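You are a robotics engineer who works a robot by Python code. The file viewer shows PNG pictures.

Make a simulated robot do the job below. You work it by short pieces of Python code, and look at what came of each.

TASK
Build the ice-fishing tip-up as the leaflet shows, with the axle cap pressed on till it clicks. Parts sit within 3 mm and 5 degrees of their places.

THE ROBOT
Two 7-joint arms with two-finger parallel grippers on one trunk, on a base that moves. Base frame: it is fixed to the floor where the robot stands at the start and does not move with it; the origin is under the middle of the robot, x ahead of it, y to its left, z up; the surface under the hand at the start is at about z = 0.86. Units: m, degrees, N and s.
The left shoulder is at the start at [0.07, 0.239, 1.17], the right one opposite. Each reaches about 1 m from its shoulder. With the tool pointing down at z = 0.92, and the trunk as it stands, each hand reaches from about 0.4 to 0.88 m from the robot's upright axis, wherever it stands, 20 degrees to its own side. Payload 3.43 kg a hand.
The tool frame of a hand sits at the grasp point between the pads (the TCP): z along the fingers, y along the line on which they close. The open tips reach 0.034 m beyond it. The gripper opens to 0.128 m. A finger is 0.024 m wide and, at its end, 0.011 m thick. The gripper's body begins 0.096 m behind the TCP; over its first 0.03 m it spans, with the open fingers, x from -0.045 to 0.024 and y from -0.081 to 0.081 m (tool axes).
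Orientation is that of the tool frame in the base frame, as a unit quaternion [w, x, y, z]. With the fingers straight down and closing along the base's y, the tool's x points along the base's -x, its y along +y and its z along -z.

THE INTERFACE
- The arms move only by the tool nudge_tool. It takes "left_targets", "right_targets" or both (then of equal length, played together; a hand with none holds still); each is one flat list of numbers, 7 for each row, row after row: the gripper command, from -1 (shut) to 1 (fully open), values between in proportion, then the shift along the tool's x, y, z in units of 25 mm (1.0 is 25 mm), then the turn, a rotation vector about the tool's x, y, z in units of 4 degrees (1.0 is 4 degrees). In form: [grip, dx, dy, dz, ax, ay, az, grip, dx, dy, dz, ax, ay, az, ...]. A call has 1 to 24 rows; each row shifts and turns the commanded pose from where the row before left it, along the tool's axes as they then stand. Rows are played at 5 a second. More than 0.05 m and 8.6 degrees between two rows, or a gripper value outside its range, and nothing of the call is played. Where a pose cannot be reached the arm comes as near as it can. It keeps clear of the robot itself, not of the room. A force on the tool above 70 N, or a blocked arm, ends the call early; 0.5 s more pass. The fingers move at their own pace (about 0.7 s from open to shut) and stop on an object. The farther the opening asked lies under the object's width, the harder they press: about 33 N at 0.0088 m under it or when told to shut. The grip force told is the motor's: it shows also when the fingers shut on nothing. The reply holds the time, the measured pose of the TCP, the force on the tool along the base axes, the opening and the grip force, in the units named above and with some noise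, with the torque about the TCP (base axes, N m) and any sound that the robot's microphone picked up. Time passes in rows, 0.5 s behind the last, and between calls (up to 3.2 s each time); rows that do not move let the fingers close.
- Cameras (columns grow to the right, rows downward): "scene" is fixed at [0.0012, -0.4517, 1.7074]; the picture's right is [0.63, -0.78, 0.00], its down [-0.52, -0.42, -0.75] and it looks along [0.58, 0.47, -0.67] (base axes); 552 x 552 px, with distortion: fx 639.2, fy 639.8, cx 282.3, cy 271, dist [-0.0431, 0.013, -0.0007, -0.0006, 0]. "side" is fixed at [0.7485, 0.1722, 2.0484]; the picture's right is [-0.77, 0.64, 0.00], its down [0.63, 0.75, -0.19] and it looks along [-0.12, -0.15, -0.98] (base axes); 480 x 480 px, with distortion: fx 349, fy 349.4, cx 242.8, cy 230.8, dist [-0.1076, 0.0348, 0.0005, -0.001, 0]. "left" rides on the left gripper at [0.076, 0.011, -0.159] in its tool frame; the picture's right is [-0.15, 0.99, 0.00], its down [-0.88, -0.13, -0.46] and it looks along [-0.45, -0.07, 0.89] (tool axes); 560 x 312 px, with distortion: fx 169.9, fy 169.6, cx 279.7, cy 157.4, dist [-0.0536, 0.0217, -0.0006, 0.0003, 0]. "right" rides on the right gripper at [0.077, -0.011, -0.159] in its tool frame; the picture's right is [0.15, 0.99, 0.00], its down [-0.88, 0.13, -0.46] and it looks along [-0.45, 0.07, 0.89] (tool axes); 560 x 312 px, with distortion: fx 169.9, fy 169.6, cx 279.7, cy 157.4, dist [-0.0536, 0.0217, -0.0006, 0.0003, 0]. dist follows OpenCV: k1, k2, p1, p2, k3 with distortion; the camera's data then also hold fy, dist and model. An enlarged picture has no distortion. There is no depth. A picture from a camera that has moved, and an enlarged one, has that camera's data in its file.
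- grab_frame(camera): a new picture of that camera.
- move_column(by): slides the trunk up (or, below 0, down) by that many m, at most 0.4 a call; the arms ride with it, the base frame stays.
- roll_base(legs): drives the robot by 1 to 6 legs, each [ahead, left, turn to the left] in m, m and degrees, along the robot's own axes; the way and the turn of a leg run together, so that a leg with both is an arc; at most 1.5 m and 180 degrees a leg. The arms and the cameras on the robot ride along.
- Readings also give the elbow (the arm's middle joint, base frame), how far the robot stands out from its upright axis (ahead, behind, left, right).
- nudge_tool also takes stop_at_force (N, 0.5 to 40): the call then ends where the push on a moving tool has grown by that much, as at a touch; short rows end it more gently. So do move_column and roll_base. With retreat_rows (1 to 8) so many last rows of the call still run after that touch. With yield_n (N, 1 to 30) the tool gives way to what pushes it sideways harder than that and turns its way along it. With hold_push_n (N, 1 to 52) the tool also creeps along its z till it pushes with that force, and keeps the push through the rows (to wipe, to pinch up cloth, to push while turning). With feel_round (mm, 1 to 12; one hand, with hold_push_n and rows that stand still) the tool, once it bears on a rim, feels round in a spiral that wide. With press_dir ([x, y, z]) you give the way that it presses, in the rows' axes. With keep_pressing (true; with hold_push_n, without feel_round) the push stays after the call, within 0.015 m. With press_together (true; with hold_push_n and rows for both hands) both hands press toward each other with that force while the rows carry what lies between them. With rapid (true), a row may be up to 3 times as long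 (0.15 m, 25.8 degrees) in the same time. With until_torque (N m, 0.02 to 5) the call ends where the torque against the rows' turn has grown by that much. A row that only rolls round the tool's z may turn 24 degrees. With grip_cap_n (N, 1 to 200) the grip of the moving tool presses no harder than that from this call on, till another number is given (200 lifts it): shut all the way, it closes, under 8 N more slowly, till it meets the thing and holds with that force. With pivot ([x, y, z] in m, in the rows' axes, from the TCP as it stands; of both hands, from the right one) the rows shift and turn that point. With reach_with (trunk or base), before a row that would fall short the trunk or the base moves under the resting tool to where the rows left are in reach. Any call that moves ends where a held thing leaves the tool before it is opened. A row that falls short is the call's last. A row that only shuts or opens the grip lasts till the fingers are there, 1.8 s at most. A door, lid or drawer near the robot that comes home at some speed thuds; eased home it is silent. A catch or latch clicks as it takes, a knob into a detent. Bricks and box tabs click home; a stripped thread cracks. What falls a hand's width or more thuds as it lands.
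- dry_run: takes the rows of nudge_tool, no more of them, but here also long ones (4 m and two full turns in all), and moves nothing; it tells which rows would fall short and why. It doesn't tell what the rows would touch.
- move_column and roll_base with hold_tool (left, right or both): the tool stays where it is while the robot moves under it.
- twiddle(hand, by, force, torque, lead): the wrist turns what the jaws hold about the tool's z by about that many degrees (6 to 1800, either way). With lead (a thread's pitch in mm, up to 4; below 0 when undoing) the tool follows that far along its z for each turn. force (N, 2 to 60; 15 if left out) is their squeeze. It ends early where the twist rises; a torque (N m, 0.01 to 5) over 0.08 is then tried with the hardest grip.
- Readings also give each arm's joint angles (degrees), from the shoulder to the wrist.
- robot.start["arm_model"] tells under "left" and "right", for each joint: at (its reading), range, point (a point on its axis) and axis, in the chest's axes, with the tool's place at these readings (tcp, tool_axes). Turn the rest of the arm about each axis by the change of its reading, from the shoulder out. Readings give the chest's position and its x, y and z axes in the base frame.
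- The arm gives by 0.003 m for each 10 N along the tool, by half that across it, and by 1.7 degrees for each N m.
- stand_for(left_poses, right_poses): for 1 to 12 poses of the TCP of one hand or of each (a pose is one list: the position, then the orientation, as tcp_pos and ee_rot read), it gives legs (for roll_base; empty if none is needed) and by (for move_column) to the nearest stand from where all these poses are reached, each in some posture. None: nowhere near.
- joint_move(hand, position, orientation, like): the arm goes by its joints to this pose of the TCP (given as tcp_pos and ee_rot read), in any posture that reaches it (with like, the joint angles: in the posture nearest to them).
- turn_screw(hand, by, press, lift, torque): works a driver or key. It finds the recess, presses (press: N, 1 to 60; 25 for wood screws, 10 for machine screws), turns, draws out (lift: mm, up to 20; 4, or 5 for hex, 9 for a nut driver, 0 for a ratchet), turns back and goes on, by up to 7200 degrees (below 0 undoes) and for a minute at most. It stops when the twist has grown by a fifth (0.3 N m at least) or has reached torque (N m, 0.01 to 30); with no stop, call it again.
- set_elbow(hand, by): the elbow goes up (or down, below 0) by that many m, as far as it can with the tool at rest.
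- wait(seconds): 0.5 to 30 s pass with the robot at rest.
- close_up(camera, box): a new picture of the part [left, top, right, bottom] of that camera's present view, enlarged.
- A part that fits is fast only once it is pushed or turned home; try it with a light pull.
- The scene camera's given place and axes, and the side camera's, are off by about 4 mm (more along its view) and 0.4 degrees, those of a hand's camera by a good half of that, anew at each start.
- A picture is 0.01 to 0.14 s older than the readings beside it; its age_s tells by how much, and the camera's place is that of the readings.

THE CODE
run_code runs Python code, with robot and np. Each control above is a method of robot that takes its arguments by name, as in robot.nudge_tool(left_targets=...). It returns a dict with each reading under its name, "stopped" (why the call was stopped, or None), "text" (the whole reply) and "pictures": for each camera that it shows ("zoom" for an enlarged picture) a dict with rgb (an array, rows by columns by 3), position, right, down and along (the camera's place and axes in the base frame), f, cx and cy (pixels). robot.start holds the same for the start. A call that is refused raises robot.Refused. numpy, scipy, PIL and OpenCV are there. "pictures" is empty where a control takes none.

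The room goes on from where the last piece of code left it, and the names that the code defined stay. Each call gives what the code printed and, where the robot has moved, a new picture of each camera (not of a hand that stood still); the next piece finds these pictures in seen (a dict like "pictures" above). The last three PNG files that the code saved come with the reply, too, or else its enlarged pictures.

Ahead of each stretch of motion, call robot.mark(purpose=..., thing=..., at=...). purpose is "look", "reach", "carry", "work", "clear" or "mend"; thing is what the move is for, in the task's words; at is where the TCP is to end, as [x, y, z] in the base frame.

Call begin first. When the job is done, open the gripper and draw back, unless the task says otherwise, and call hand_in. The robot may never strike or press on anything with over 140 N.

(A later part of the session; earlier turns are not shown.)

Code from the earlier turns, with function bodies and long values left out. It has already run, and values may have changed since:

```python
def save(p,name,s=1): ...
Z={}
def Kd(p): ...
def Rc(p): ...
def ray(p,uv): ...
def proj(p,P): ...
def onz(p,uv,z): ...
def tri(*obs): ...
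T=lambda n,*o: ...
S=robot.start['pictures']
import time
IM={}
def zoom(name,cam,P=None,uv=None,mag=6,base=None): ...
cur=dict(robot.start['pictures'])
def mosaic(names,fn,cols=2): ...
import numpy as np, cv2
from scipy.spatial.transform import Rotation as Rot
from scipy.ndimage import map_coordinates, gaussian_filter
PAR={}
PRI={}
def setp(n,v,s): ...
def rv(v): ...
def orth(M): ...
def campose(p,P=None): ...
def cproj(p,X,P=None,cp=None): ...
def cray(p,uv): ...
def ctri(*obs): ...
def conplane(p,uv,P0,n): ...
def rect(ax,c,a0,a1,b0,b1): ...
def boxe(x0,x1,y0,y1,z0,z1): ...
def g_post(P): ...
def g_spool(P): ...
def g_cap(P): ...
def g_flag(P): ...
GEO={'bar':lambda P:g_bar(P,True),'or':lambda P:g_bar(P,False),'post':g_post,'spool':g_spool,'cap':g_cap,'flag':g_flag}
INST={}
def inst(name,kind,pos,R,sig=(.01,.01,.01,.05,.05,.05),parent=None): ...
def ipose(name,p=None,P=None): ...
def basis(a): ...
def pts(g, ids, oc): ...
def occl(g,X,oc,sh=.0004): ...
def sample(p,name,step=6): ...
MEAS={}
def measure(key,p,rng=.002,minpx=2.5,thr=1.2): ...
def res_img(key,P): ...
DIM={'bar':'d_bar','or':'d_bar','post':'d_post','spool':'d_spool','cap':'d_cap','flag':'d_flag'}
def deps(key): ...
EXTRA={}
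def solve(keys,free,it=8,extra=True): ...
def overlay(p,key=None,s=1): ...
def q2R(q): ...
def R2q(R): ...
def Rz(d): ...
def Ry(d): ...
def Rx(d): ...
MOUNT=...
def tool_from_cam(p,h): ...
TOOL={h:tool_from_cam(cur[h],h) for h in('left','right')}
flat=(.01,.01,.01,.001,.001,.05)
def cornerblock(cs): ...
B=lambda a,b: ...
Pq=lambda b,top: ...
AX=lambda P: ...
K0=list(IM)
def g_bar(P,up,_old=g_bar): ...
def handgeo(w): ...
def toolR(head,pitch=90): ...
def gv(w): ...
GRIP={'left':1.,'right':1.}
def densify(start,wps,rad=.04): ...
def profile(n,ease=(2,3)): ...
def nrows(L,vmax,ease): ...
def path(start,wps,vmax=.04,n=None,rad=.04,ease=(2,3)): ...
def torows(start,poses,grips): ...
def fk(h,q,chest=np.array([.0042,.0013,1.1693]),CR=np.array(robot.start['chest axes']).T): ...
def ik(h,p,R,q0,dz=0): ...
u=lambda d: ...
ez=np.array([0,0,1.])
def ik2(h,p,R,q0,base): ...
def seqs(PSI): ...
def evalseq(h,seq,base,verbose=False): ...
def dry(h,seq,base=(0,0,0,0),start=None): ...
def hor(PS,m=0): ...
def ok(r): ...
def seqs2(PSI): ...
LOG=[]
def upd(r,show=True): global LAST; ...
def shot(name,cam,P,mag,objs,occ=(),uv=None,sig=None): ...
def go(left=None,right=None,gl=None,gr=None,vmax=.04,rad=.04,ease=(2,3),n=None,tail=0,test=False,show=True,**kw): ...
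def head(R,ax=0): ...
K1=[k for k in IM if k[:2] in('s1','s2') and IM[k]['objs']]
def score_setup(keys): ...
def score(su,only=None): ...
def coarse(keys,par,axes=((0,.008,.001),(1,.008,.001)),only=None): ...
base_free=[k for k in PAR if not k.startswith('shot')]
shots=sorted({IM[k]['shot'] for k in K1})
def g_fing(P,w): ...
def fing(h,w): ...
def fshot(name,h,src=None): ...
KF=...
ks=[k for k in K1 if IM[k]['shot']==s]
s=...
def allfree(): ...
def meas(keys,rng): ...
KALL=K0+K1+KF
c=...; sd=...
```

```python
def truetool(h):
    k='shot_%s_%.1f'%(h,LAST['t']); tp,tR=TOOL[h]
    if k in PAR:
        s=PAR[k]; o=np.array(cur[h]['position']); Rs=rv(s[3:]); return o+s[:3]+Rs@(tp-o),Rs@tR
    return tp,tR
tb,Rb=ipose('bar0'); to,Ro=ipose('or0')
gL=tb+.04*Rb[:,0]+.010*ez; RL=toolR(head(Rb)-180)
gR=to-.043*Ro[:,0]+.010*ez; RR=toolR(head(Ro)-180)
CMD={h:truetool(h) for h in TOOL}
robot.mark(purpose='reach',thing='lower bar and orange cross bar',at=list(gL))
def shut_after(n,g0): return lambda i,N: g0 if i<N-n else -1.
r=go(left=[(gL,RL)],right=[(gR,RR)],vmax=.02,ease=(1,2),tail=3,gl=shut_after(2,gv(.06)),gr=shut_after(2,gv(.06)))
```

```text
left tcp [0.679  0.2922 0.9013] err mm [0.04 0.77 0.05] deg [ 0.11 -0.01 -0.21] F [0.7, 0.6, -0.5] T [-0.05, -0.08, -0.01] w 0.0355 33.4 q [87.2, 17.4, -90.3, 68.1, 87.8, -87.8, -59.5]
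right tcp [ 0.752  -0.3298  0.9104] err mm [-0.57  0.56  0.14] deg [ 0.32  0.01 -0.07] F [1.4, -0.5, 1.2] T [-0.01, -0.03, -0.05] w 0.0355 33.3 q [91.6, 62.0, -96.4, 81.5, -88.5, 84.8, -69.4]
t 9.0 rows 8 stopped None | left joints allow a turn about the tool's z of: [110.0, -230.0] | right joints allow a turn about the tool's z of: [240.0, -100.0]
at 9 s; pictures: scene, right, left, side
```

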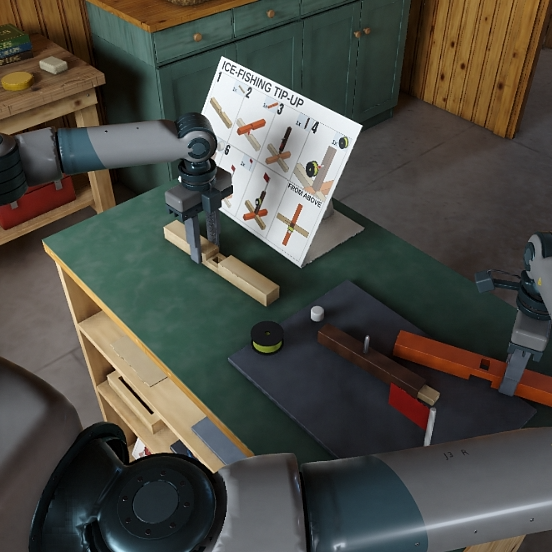

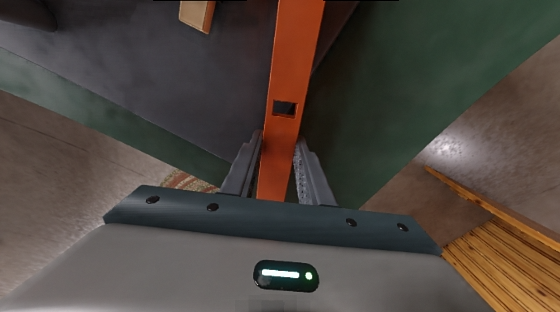

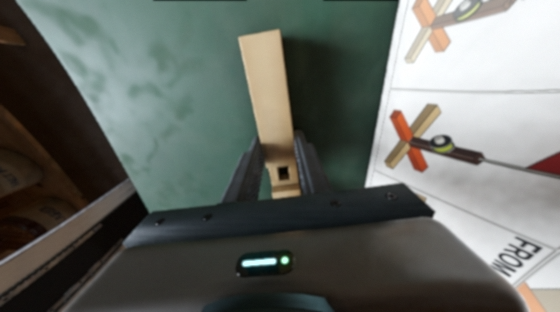

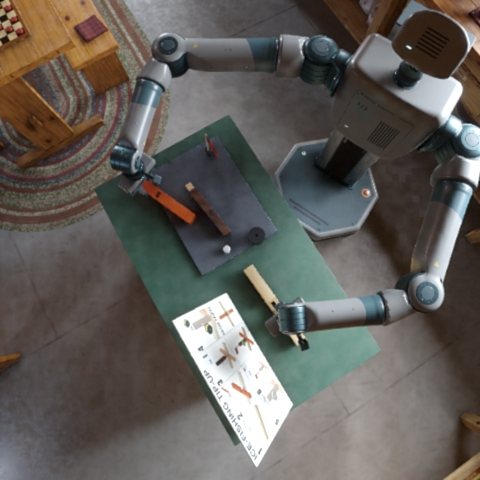

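```python
C=tb+.046*np.array([-.988,.152,0]); PSI=-30
RL2=toolR(PSI-90); pL2=C+.04*u(PSI+90)+.010*ez
robot.mark(purpose='carry',thing='lower bar',at=list(pL2))
r=go(left=[(gL+.012*ez,RL),(pL2+.012*ez,RL2),(pL2-.0005*ez,RL2)],vmax=.015,rad=.01,ease=(1,1),stop_at_force=12)
```

```text
left tcp [0.6505 0.2938 0.9017] err mm [-0.02  0.67  1.01] deg [-0.1  -0.24 -0.32] F [1.0, -0.1, -3.4] T [0.04, -0.08, -0.01] w 0.0355 33.0 q [87.9, 21.4, -91.0, 76.5, 88.4, -87.4, -81.1]
t 12.1 rows 12 stopped None | left joints allow a turn about the tool's z of: [90.0, -250.0]
at 12 s; pictures: scene, left, side
```

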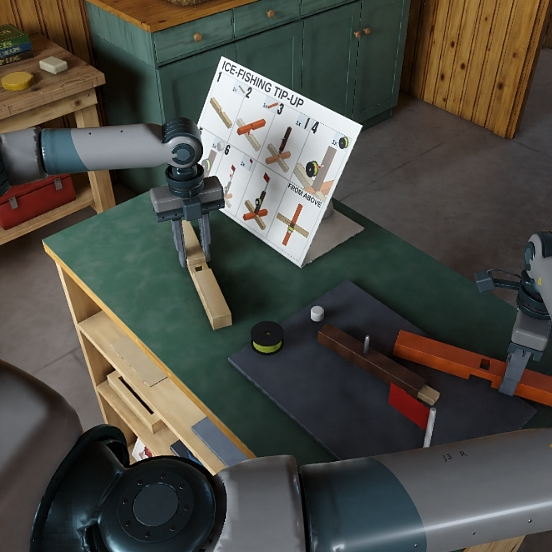

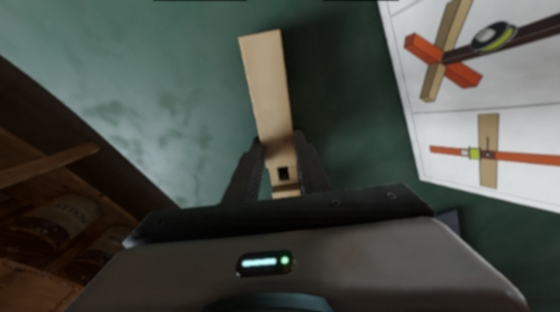

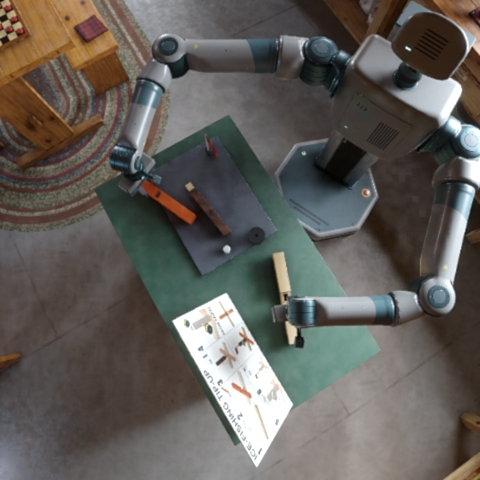

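```python
shot('s3_l','left',C+.05*u(60),1.7,[]); shot('s3_r','right',to,1.5,[]); shot('s3_rb','right',to,5,[])
robot.mark(purpose='clear',thing='lower bar',at=list(pL2))
r=go(left=[(pL2-.0015*ez,RL2)],n=1,tail=1,gl=lambda i,N:[-1,gv(.07)][i])
parkL=np.array([.60,.55,1.03]); RR2=toolR(PSI); pre=C+.043*u(PSI)+(.010+.038)*ez
robot.mark(purpose='carry',thing='orange cross bar',at=list(pre))
r=go(left=[(pL2+.075*ez,RL2),(parkL,toolR(-30))],right=[(gR+.085*ez,RR),(pre+.045*ez,RR2),(pre,RR2)],gl=gv(.09),vmax=.04)
```

```text
left tcp [0.6508 0.2948 0.9012] err mm [0.31 1.71 1.46] deg [-0.18 -0.16 -0.25] F [0.2, 0.9, 0.2] T [-0.02, 0.01, 0.03] w 0.0705 0.1 q [87.8, 21.3, -91.1, 76.4, 88.3, -87.3, -81.0]
t 12.7 rows 2 stopped None | left joints allow a turn about the tool's z of: [90.0, -250.0]
left tcp [0.5999 0.5509 1.0305] err mm [-0.14  0.86  0.46] deg [-0.29 -0.21 -0.35] F [-0.5, 0.1, -0.5] T [0.0, 0.01, -0.03] w 0.0903 0.0 q [98.0, 40.8, -88.8, 68.8, 93.5, -97.8, -17.9]
right tcp [0.664  0.2365 0.941 ] err mm [-3.79 -0.48  1.82] deg [-0.15  0.13  0.12] F [-0.6, -1.0, -2.0] T [-0.05, -0.08, -0.02] w 0.0355 33.2 q [92.3, 2.9, -93.0, 62.4, -86.8, 88.3, -74.8]
t 18.1 rows 20 stopped None | left joints allow a turn about the tool's z of: [150.0, -190.0] | right joints allow a turn about the tool's z of: [250.0, -90.0]
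at 18 s; pictures: scene, right, left, side, 249_zoom.png, 250_zoom.png, 251_zoom.png
```

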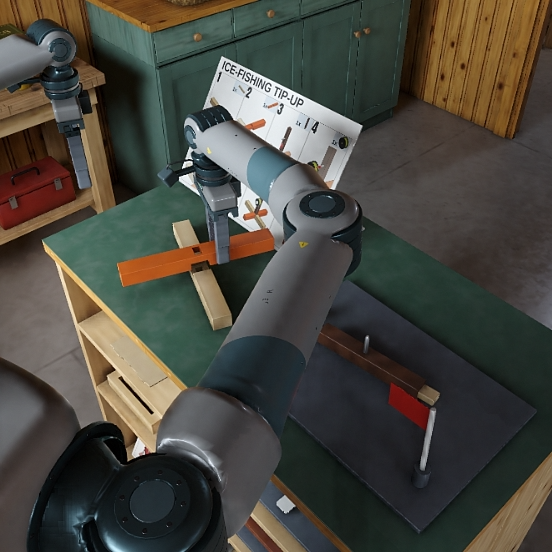

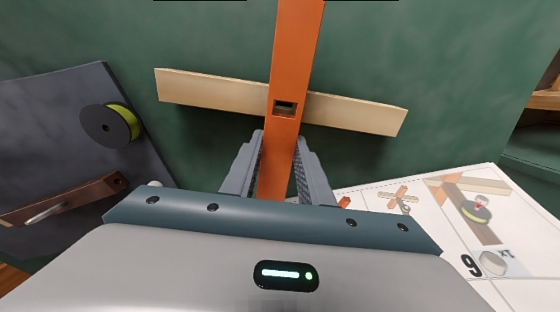

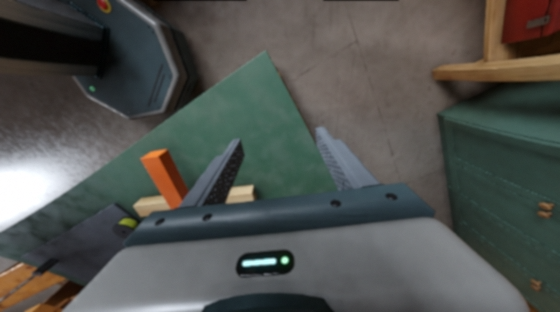

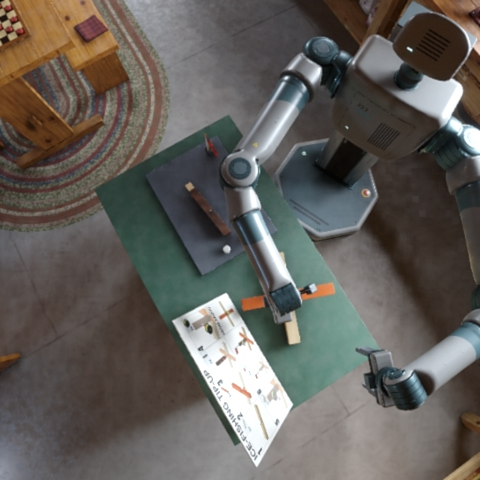

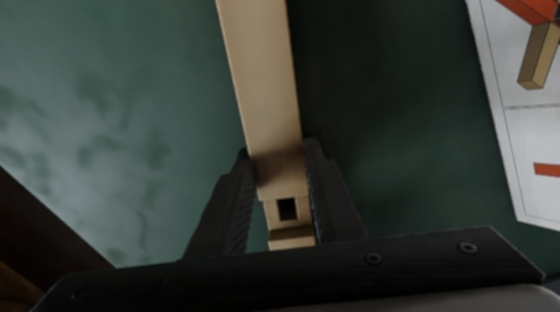

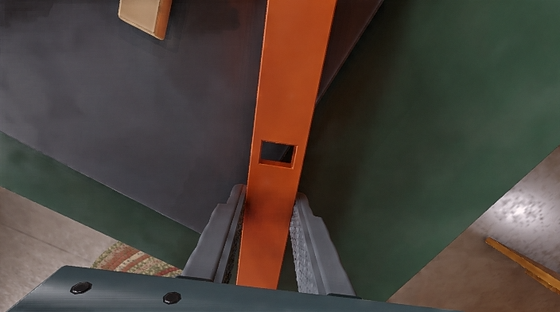

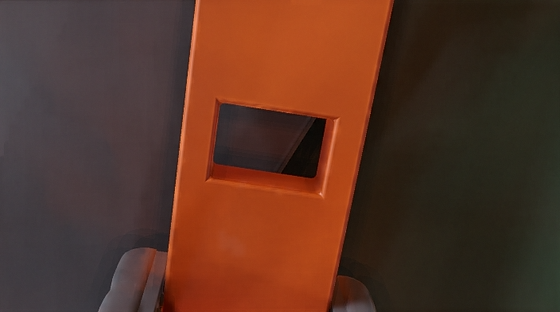

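```python
inst('bar1','bar',C,Rz(60),flat)
tR,RRt=gR,RR
inst('orH','or',RRt.T@(to-tR),RRt.T@Ro,(.003,.002,.003,.02,.02,.02),parent='right')
O=['bar1','orH']
shot('s4_r_a','right',C,1.6,O+['spool0']); shot('s4_r_b','right',C+.02*ez,4,O); shot('s4_r_c','right',[.6,.0,.89],3,['spool0','post0']); 
shot('s4_sc_a','scene',C+.01*ez,3.2,O); shot('s4_sc_b','scene',C+.01*ez,6,O); shot('s4_l','left',C-.05*u(PSI),4,O); shot('s4_sd','side',C,4.5,O)
IM['s4_sd']['mask']=[[(60,0),(250,0),(330,200),(380,180),(380,290),(290,340),(160,330),(130,200)]]
shot('s4_sc_c','scene',[.645,-.2,.88],4,['post0','flag0'])
K4=[k for k in IM if k.startswith('s4')]
for s in {IM[k].get('shot') for k in K4}-{None}: PRI[s]=(np.zeros(6),np.array([.0005]*3+[.0012]*3))
print(coarse(K4,'o_bar1',((0,.004,.001),(1,.004,.001),(5,.01,.005)),['bar1']),coarse(K4,'o_orH',((0,.003,.001),(1,.002,.001)),['orH']))
fr=['o_bar1','o_orH']+list({IM[k].get('shot') for k in K4}-{None})
for rng in(.002,.0015,.001):
    meas(K4,rng); c,sd=solve(K4,fr,it=6)
for k in fr: print(k,(PAR[k]*1000).round(2),'+-',(sd[k]*1000).round(1))
def rel(a,b,p):
    ta,Ra=ipose(a,p); tb_,Rb_=ipose(b,p); return Ra.T@(tb_-ta),Ra.T@Rb_
t,R=rel('bar1','orH',IM['s4_r_a']); print(t*1000,Rot.from_matrix(R).as_euler('zyx',degrees=True))
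mosaic([overlay(IM[k]) for k in K4 if IM[k]['cam'] in('left','right')],'b.png')
mosaic([overlay(IM[k]) for k in K4 if IM[k]['cam'] not in('left','right')],'c.png',2)
print(LAST['right_tcp_pos'],TOOL['right'][0],truetool('right')[0])
```

```text
[-0.001  0.001  0.     0.     0.     0.   ] [0. 0. 0. 0. 0. 0.]
o_bar1 [629.93 258.77 891.56   1.12   1.05  -3.14] +- [0.1 0.1 0.1 0.7 0.9 0.4]
o_orH [43.11  0.23 10.03 -3.22 -8.46  5.67] +- [0.1 0.1 0.1 3.8 1.1 1. ]
shot_right_18.1 [ 1.11  0.14  0.3   0.58 -2.1  -0.33] +- [0.2 0.3 0.2 0.9 1.  0.4]
shot_left_18.1 [-0.53  0.13 -0.32  1.18  0.15 -0.3 ] +- [0.3 0.4 0.4 0.8 0.9 0.8]
[-1.2103  1.43   39.8132] [89.9527 -0.0119 -0.6609]
[0.6654, 0.2376, 0.9395] [0.664  0.2365 0.941 ] [0.6654 0.2367 0.9414]
at 18 s; pictures: b.png, c.png
```

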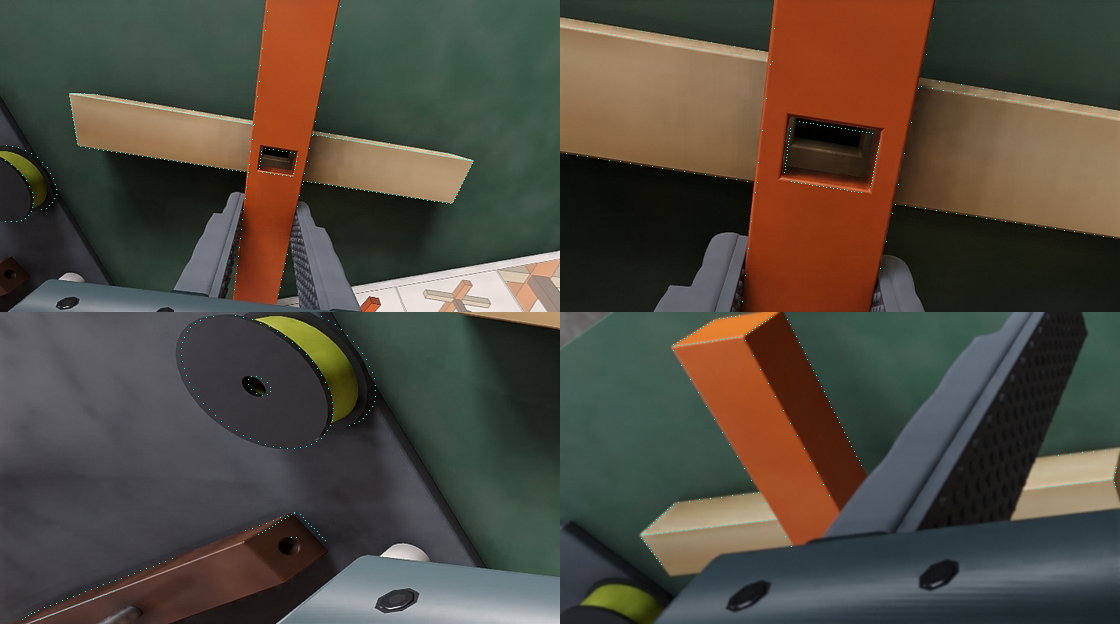

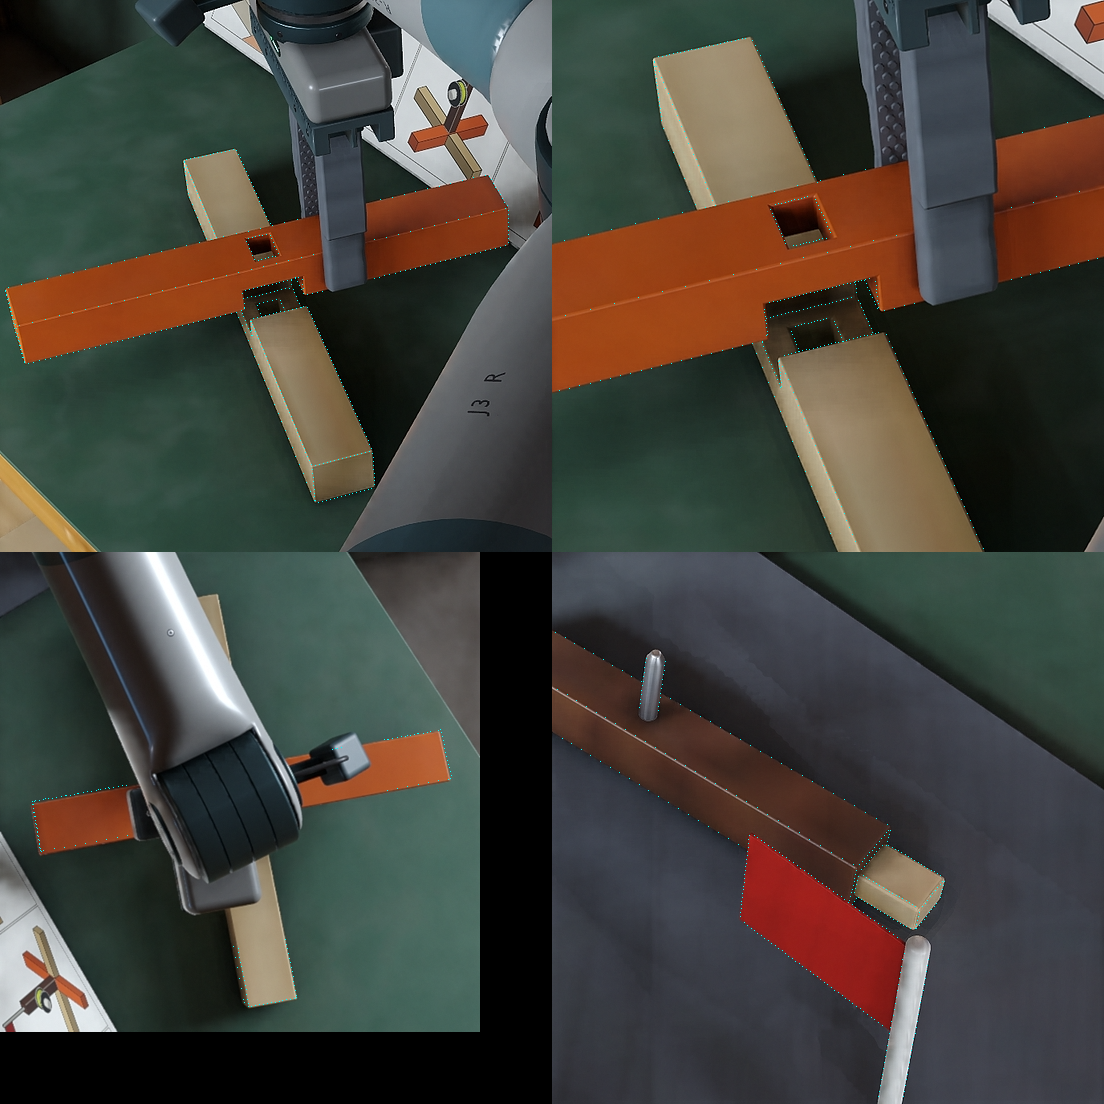

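```python
def fuse(h):
    """prior for a shot: halfway between the camera's reading and the TCP reading"""
    k='shot_%s_%.1f'%(h,LAST['t']); tp,tR=TOOL[h]; o=np.array(cur[h]['position'])
    dr=Rot.from_matrix(q2R(LAST[h+'_ee_rot'])@tR.T).as_rotvec()*.4
    dt=(np.array(LAST[h+'_tcp_pos'])-tp)*.5-np.cross(dr,tp-o)
    setp(k,np.r_[dt,dr],[.0005]*3+[.0012]*3)
_shot=shot
def shot(name,cam,P,mag,objs,occ=(),uv=None):
    for h in('left','right'):
        if 'shot_%s_%.1f'%(h,LAST['t']) not in PAR: fuse(h)
    p=_shot(name,cam,P,mag,objs,occ,uv); p['shots']={h:'shot_%s_%.1f'%(h,LAST['t']) for h in TOOL}; p['camo']={h:np.array(cur[h]['position']) for h in TOOL}
    return p
def ipose(name,p=None,P=None):
    P=P or PAR; I=INST[name]; d=P['o_'+name]
    t=d[:3]; R=rv(d[3:])@I['R0']; h=I['parent']
    if h in('left','right') and p is not None:
        tp,tR=p['tool'][h]; k=None
        if 'shots' in p: k=p['shots'][h]; o=p['camo'][h]
        elif p['cam']==h and p.get('shot') in P: k=p['shot']; o=np.array(p['position'])
        if k: s=P[k]; Rs=rv(s[3:]); tp=o+s[:3]+Rs@(tp-o); tR=Rs@tR
        return tp+tR@t,tR@R
    if h in INST:
        tp,tR=ipose(h,p,P); return tp+tR@t,tR@R
    return t.copy(),R
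def deps(key):
    p=MEAS[key]['p']; s={'cam_'+p['cam'],p.get('shot')}
    for n in MEAS[key]['m']:
        s.add(DIM[INST[n]['kind']])
        while n in INST: s.add('o_'+n); n=INST[n]['parent']
        if n and 'shots' in p: s.add(p['shots'][n])
    return s
def toolfor(held,t,R):
    """tool pose that puts the held part at (t,R)"""
    th,Rh=ipose(held); Rt=R@Rh.T; return t-Rt@th,Rt
for k in K4: IM[k]['shots']={h:'shot_%s_18.1'%h for h in TOOL}; IM[k]['camo']={h:np.array(cur[h]['position']) for h in TOOL}
for h in TOOL: fuse(h)
solve(K4,fr,it=8); meas(K4,.001); solve(K4,fr,it=5)
t,R=rel('bar1','orH',IM['s4_r_a']); print(t*1000,Rot.from_matrix(R).as_euler('zyx',degrees=True))
tb1,Rb1=ipose('bar1'); Rb1=Rz(head(Rb1))
pH,RH=toolfor('orH',tb1,Rb1@Rz(90)); CMD['right']=truetool('right'); print(CMD['right'][0],pH)
robot.mark(purpose='carry',thing='orange cross bar',at=list(pH))
r=go(right=[(pH+.031*ez,RH),(pH-.001*ez,RH)],vmax=.005,rad=.002,ease=(0,1),stop_at_force=10)
```

```text
[-1.4969  2.1364 38.9895] [90.1625  0.6385 -0.3713]
[0.6658 0.2372 0.941 ] [0.6683 0.2373 0.9018]
right tcp [0.666  0.2368 0.9016] err mm [-2.27 -0.43  0.76] deg [-0.13  0.01  0.17] F [2.4, -0.2, 2.0] T [-0.03, 0.1, 0.07] w 0.0355 33.2 q [89.3, 2.8, -94.2, 61.9, -88.7, 85.3, -75.2]
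t 20.3 rows 9 stopped None | right joints allow a turn about the tool's z of: [250.0, -90.0]
at 20 s; pictures: scene, right, side
```

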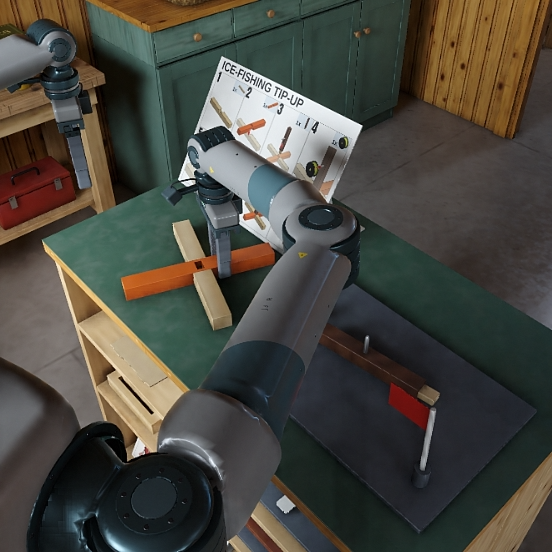

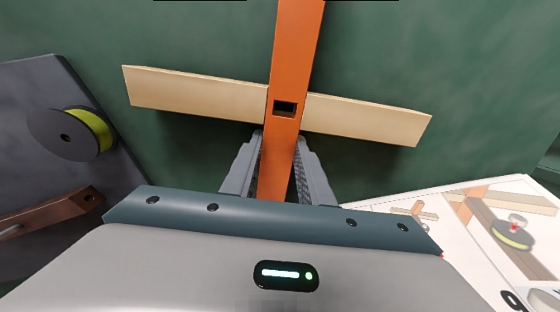

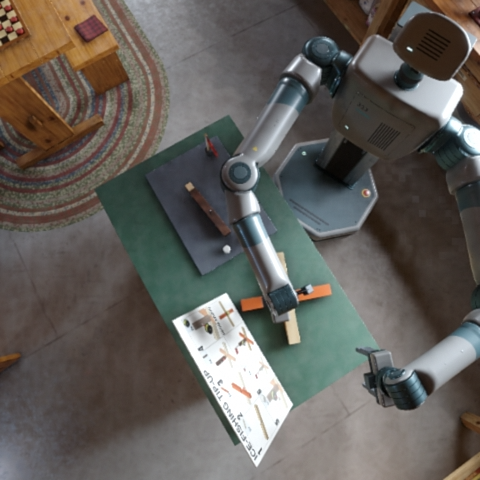

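```python
robot.mark(purpose='work',thing='orange cross bar',at=list(pH-.002*ez))
r=go(right=[(CMD['right'][0]-.006*ez,CMD['right'][1])],n=4,ease=(0,0),stop_at_force=16)
shot('s5_sc','scene',C,6,[]); shot('s5_r','right',C,5,[])
mosaic(['s5_sc','s5_r'],'a.png')
```

```text
right tcp [0.666  0.2368 0.9016] err mm [-2.33 -0.43  6.75] deg [-0.16  0.04  0.17] F [2.0, 0.1, 13.4] T [-0.19, 0.07, 0.01] w 0.0355 32.8 q [89.2, 2.6, -94.2, 61.4, -88.7, 85.3, -75.5]
t 21.3 rows 4 stopped None | right joints allow a turn about the tool's z of: [250.0, -90.0]
at 21 s; pictures: scene, side, a.png
```

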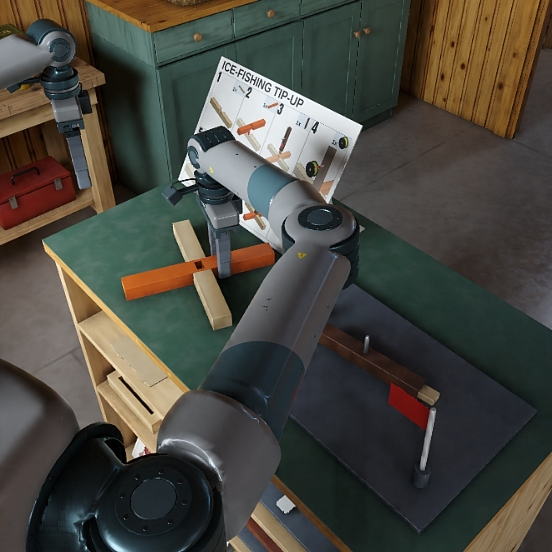

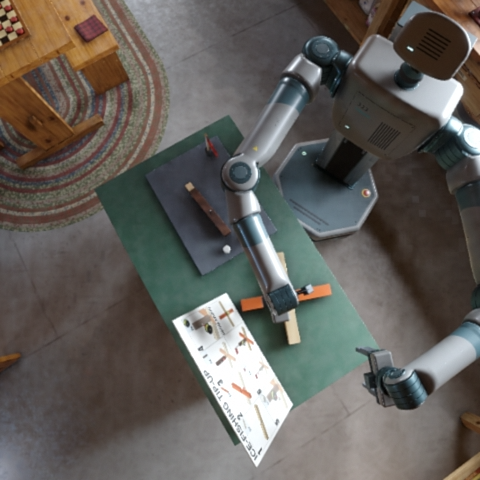

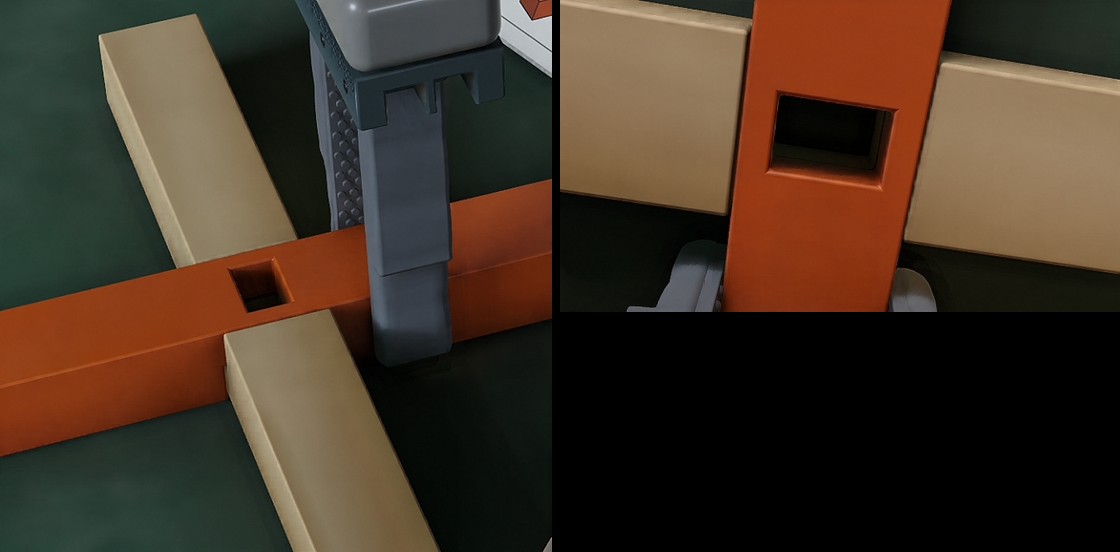

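```python
def fuse(h): setp('shot_%s_%.1f'%(h,LAST['t']),np.zeros(6),[.0005]*3+[.0012]*3)
def play(h,poses,grips,show=True,test=False,**kw):
    a={h+'_targets':torows(CMD[h],poses,grips)}
    d=robot.dry_run(**a)
    if test or not ok(d): print(len(poses),d['text']); return
    r=robot.nudge_tool(**a,**kw); upd(r,False); GRIP[h]=float(np.atleast_1d(grips)[-1])
    e=TOOL[h][0]-poses[-1][0]; an=np.degrees(Rot.from_matrix(TOOL[h][1]@poses[-1][1].T).as_rotvec())
    CMD[h]=poses[-1] if not r['stopped'] and not any(k in kw for k in('hold_push_n','yield_n')) else TOOL[h]
    known=('left_','right_','t:','trunk','robot x','stands','chest')
    print(h,'tcp',TOOL[h][0],'err mm',(e*1000).round(2),'deg',an.round(2),'F',r[h+'_ft_force'],'T',r[h+'_torque'],'w',r[h+'_width'],r[h+'_grip_force'],'q',r[h+'_joint angles'])
    print('t',r['t'],'rows',len(poses),'stopped',r['stopped'],'|',' | '.join(l for l in r['text'].split('\n') if not l.startswith(known)))
    return r
shot('s5_sc2','scene',C,3.2,[]); shot('s5_r2','right',C,1.5,[])
tp,Rp=ipose('post0'); PIT=40
hp=np.degrees(np.arctan2(-Rp[1,2],-Rp[0,2])); RP=toolR(hp,90-PIT); print(hp)
sP=.080; hP=.003+.012*np.sin(np.radians(PIT))+.034*np.cos(np.radians(PIT))-.014
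gP=tp+sP*Rp[:,2]+hP*ez; print(gP)
robot.mark(purpose='clear',thing='orange cross bar',at=list(pH+.06*ez))
p0=(pH-.0005*ez,RH)
r=play('right',[p0,p0],[-1,gv(.062)])
robot.mark(purpose='reach',thing='post',at=list(gP+.04*ez))
r=go(right=[(pH+.09*ez,RH),(gP+.10*ez,RP),(gP+.04*ez,RP)],gr=gv(.056))
```

```text
-90.97251449278376
[ 0.6413 -0.1482  0.9063]
right tcp [0.6653 0.2363 0.9   ] err mm [-3.01 -1.01 -1.28] deg [-0.25  0.1   0.15] F [-0.3, 0.8, 0.1] T [0.02, -0.03, 0.0] w 0.0616 0.0 q [89.2, 2.7, -94.3, 61.9, -88.7, 85.3, -75.1]
t 22.2 rows 2 stopped None | right joints allow a turn about the tool's z of: [250.0, -90.0]
right tcp [ 0.6397 -0.1483  0.9453] err mm [-1.67 -0.03 -0.96] deg [-0.01 -0.04  0.02] F [-0.4, -0.4, 0.5] T [0.01, -0.01, 0.01] w 0.0564 0.0 q [109.0, 28.8, -126.1, 99.3, -83.8, 101.1, -10.2]
t 26.4 rows 16 stopped None | right joints allow a turn about the tool's z of: [180.0, -160.0]
at 26 s; pictures: scene, right, side, 289_zoom.png, 290_zoom.png
```

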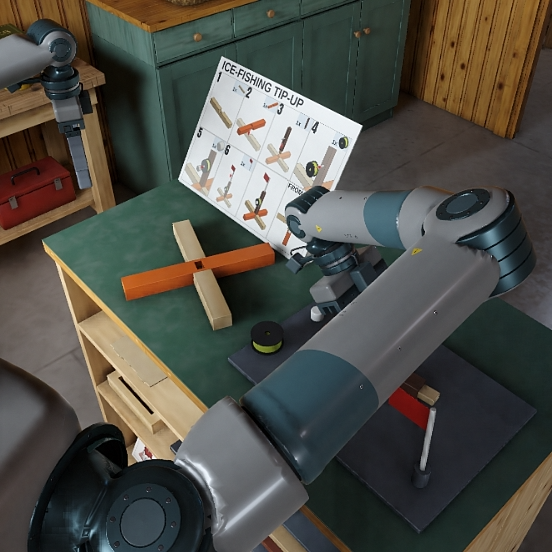

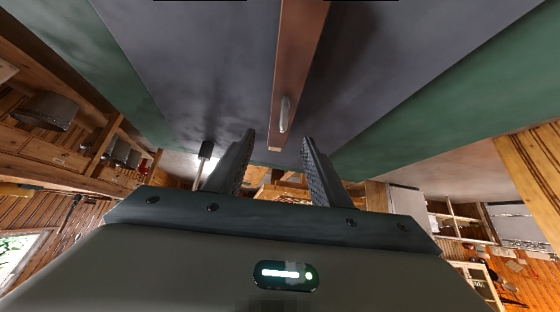

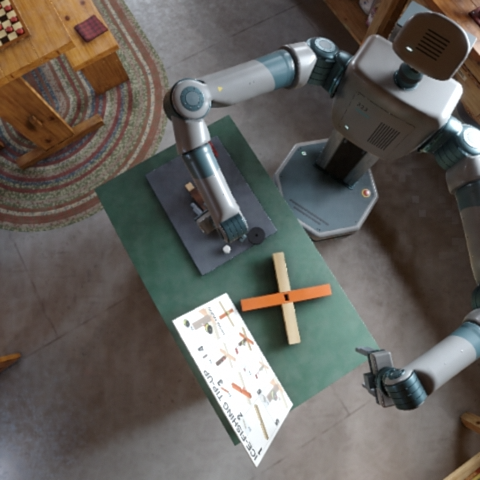

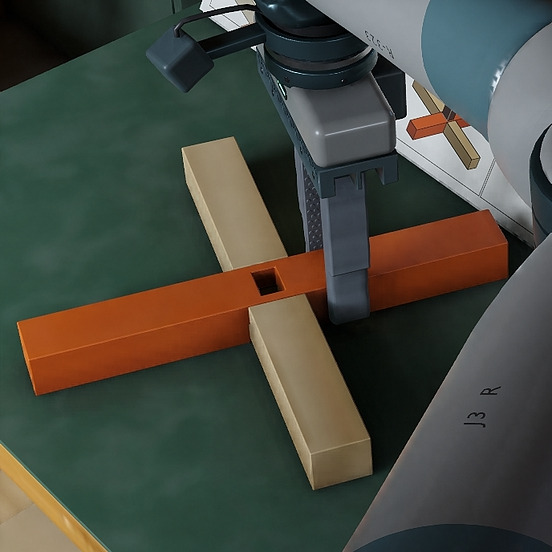

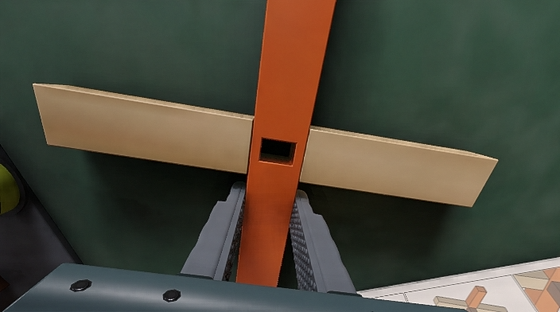

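```python
src2=r'''
def res_img(key,P):
    M=MEAS[key]; p=M['p']; cp=campose(p,P); out=[]
    for name,(ids,uv,n,sig) in M['m'].items():
        if len(ids)==0: continue
        g=GEO[INST[name]['kind']](P); t,R=ipose(name,p,P)
        X=pts(g,ids,R.T@(cp[0]-t))@R.T+t
        out.append(((cproj(p,X,P,cp=cp)-uv)*n).sum(1)/sig)
    return np.concatenate(out) if out else np.zeros(0)
def cproj(p,X,P=None,cp=None):
    P=P or PAR
    o,R=cp or campose(p,P); Q=(np.atleast_2d(X)-o)@R
    x=Q[:,0]/Q[:,2]; y=Q[:,1]/Q[:,2]
    k=P.get('in_'+p['cam'])
    if k is not None:
        s=1+k[0]+k[1]*np.minimum(x*x+y*y,4); x=x*s; y=y*s
    if 'dist' in p:
        k1,k2,p1,p2,k3=p['dist']; r2=x*x+y*y; f=1+k1*r2+k2*r2*r2
        x,y=x*f+2*p1*x*y+p2*(r2+2*x*x), y*f+p1*(r2+2*y*y)+2*p2*x*y
    return np.c_[p['f']*x+p['cx'],p.get('fy',p['f'])*y+p['cy']]
def solve(keys,free,it=3,extra=True):
    free=[f for f in dict.fromkeys(free) if f in PAR]; off={};n=0
    for f in free: off[f]=n; n+=len(PAR[f])
    blocks=[(lambda P,k=k:res_img(k,P),deps(k)|{'in_'+MEAS[k]['p']['cam']},True) for k in keys]
    if extra: blocks+=[(b[0],b[1],False) for b in EXTRA.values() if set(b[1])&set(free)]
    for _ in range(it):
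        L=[]
        for fn,dp,rob in blocks:
            r0=fn(PAR)
            if len(r0)==0: continue
            cols=[];J=[]
            for f in free:
                if f in dp:
                    for i in range(len(PAR[f])):
                        v=PAR[f][i]; PAR[f][i]=v+1e-6; J.append((fn(PAR)-r0)/1e-6); PAR[f][i]=v; cols.append(off[f]+i)
            if cols: L.append((r0,np.array(J),np.array(cols),rob))
        dx=np.zeros(n)
        for sc in [2,1.5,1,1]+[.6]*14:
            Hs=np.zeros((n,n));gv=np.zeros(n);cost=0
            for r0,J,cols,rob in L:
                e=r0+dx[cols]@J; w=1/(1+(e/sc)**2) if rob else np.ones(len(e)); cost+=.5*np.log1p(2*e*e).sum()
                Hs[np.ix_(cols,cols)]+=(J*w)@J.T; gv[cols]+=J@(w*r0)
            for f in free:
                m,s=PRI[f]; i=np.arange(len(m))+off[f]; Hs[i,i]+=1/s**2; gv[i]+=(PAR[f]-m)/s**2
            dx=-np.linalg.solve(Hs,gv)
        for f in free: PAR[f]+=dx[off[f]:off[f]+len(PAR[f])]
    sd=np.sqrt(np.diag(np.linalg.inv(Hs)))
    return cost,{f:sd[off[f]:off[f]+len(PAR[f])] for f in free}
'''
exec(src2)
for c in('left','right','scene','side'): setp('in_'+c,[0,0],[.005,.005 if c in('left','right') else 1e-5])
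inst('bar2','bar',tb1,Rb1,flat); inst('or2','or',[0,0,0],Rz(90),(.0006,.0006,.0003,.002,.002,.02),parent='bar2')
X2=['bar2','or2']
shot('s6_sc_a','scene',C,3.2,X2); shot('s6_sc_b','scene',C,6,X2); shot('s6_sd','side',C,4.5,X2); shot('s6_l','left',C-.05*u(PSI),4,X2)
shot('s6_r_a','right',tp+.12*Rp[:,2],1.8,['post0']); shot('s6_r_b','right',tp+.04*Rp[:,2],4,['post0','flag0']); shot('s6_sd2','side',[.62,.03,.89],6,['spool0','cap0'])
IM['s6_sd2']['mask']=[[(0,0),(330,0),(300,200),(250,260),(0,260)]]
K6=[k for k in IM if k.startswith('s6')]
for h in TOOL: setp('shot_%s_18.1'%h,np.zeros(6),[.0005]*3+[.0012]*3)
solve(K4,fr)
print(coarse(K6,'o_bar2',((0,.004,.001),(1,.004,.001),(5,.01,.005)),X2))
meas(K6,.002); solve(K6,['o_bar2','o_or2']+[k for k in PAR if k.endswith('26.4')])
KALL=K0+K1+KF+K4+K6
t0=time.time()
for rng in(.002,.0015,.001):
    meas(KALL,rng); c,sd=solve(KALL,allfree(),it=1); print(c,time.time()-t0)
for k in allfree(): print(k,(PAR[k]*1000).round(2),'+-',(sd[k]*1000).round(1))
mosaic([overlay(IM[k]) for k in K6+K4+['s1_l_a'] if IM[k]['cam'] in('left','right')],'b.png')
mosaic([overlay(IM[k]) for k in K6 if IM[k]['cam'] not in('left','right')],'c.png',2)
for h in('left','right'):
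    A=np.array([np.r_[R.T@(pc-t)*1000,np.degrees(Rot.from_matrix((R.T@Rcam)@MOUNT[h][1].T).as_rotvec())] for hh,t,R,pc,Rcam in LOG if hh==h]); print(h,len(A),A.mean(0),A.std(0))
```

```text
[0. 0. 0. 0. 0. 0.]
1778.984819918582 7.8224475383758545
1656.321951692383 15.256711959838867
1540.981005480021 23.078614234924316
cam_scene [-2.29  0.62 -3.9   3.17  5.69 -2.23] +- [0.3 0.6 1.7 0.5 0.3 0.4]
cam_side [-5.53  3.45 -0.73  8.17  8.04  0.93] +- [1.  1.7 3.8 1.4 0.9 0.3]
cam_left [ 2.32 -1.29 -4.19 -3.32 -2.82  1.01] +- [0.3 0.4 0.7 1.2 1.4 0.7]
cam_right [ 1.24 -0.13  2.92 -1.9  -0.32  0.75] +- [0.2 0.3 0.6 0.9 0.8 0.7]
d_bar [300.34  35.46  29.56  36.8   14.91  22.65  14.67] +- [0.1 0.  0.1 0.1 0.1 0.2 0.1]
d_post [199.89  26.71  27.98  19.99  14.39 110.01  40.     3.96   4.47  28.11] +- [0.1 0.1 0.1 0.1 0.2 0.1 3.  0.1 0.2 0.1]
d_spool [29.02 25.66  3.    4.31 26.  ] +- [0.1 0.2 0.  0.1 0. ]
d_cap [12.27 17.78  3.  ] +- [0.1 0.3 0. ]
d_flag [  4.01 135.    70.59   2.22  48.69] +- [0.  0.  0.1 2.3 2.3]
o_bar0 [675.52 251.21 891.42  -0.     2.55  -4.18] +- [0.2 0.2 0.4 0.6 0.9 0.5]
o_or0 [ 741.36 -289.07  900.34   -0.76    0.65   -5.06] +- [0.2 0.1 0.4 0.7 0.9 0.6]
o_post0 [ 639.59 -228.43  883.9     0.25    0.53   -4.4 ] +- [0.2 0.1 0.4 0.7 0.9 0.6]
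o_spool0 [571.59  38.54 895.83   0.09  -0.08   0.  ] +- [0.2 0.2 0.4 1.  1.  0. ]
o_cap0 [678.12   8.52 888.61   0.02  -0.02   0.  ] +- [0.2 0.2 0.5 1.  1.  0. ]
o_flag0 [ 506.32 -296.77 1032.43   -6.34    9.73  -50.53] +- [0.2 0.2 2.4 1.3 2.  1.8]
shot_left_1.5 [-0.39 -0.21  0.16 -1.68  0.65 -0.42] +- [0.4 0.4 0.4 0.8 0.9 0.8]
shot_right_1.5 [-0.22  0.49 -0.24  0.12  0.32  0.82] +- [0.3 0.4 0.4 0.8 0.8 0.6]
shot_left_6.5 [-0.24 -0.66 -0.76 -0.5   0.58 -0.38] +- [0.3 0.3 0.4 1.1 1.1 1. ]
shot_right_6.5 [ 0.07 -0.07 -0.01  0.15  0.12 -0.16] +- [0.3 0.3 0.4 1.1 1.1 0.9]
shot_left_0 [-0.26 -0.06  0.92  0.02 -1.32 -0.01] +- [0.4 0.3 0.4 0.8 0.9 0.7]
shot_right_0 [-0.58 -0.14  0.03 -1.04 -0.08  0.73] +- [0.3 0.3 0.4 0.8 0.8 0.6]
d_fing [11.94 10.17 34.01  1.01] +- [0.1 0.1 0.4 0.1]
shot_left_12.1 [0. 0. 0. 0. 0. 0.] +- [0.2 0.2 0.2 0.5 0.5 0.5]
shot_right_12.1 [0. 0. 0. 0. 0. 0.] +- [0.2 0.2 0.2 0.5 0.5 0.5]
o_bar1 [629.99 259.   891.14   1.27   0.78  -2.7 ] +- [0.2 0.2 0.5 0.8 0.9 0.5]
o_orH [43.82 -0.28 10.48  8.74 -2.87  1.86] +- [0.1 0.1 0.5 3.7 1.5 1.1]
shot_right_18.1 [ 1.21  0.26 -0.37  1.45 -2.12  0.05] +- [0.3 0.3 0.3 0.9 1.  0.7]
shot_left_18.1 [-0.4   0.29 -0.44  1.3   0.46 -0.12] +- [0.4 0.4 0.4 0.9 1.  0.9]
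shot_left_21.3 [-0.05  0.36 -0.57 -1.02  0.19  1.36] +- [0.5 0.5 0.5 1.2 1.2 1.2]
shot_right_21.3 [-0.26  1.39 -0.64 -0.02 -0.2  -0.02] +- [0.5 0.5 0.5 1.2 1.2 1.2]
in_left [0.53 0.16] +- [2.3 0.8]
in_right [-1.54 -0.66] +- [1.3 0.7]
in_scene [-1.75  0.  ] +- [1.6 0. ]
in_side [-3.81  0.  ] +- [3.3 0. ]
o_bar2 [629.85 258.92 891.28   0.35   0.07   0.3 ] +- [0.2 0.2 0.5 0.8 0.9 0.5]
o_or2 [ 0.24  0.44  0.14 -2.36 -0.43  1.74] +- [0.1 0.1 0.1 1.2 1.8 1. ]
shot_left_26.4 [-0.11 -0.61  0.12 -0.65 -0.08  0.2 ] +- [0.4 0.4 0.4 0.9 1.  0.9]
shot_right_26.4 [ 1.34  0.1  -0.11  0.44 -1.01  0.81] +- [0.3 0.5 0.4 1.  1.1 0.9]
left 10 [  76.1264   10.8614 -160.1513   -0.0837    0.0042    0.0413] [0.9413 0.9824 0.6473 0.049  0.0765 0.1119]
right 10 [  76.1541  -12.0165 -160.542     0.0124    0.0164    0.0767] [0.9532 1.0493 0.3223 0.0484 0.0959 0.0674]
at 26 s; pictures: b.png, c.png
```

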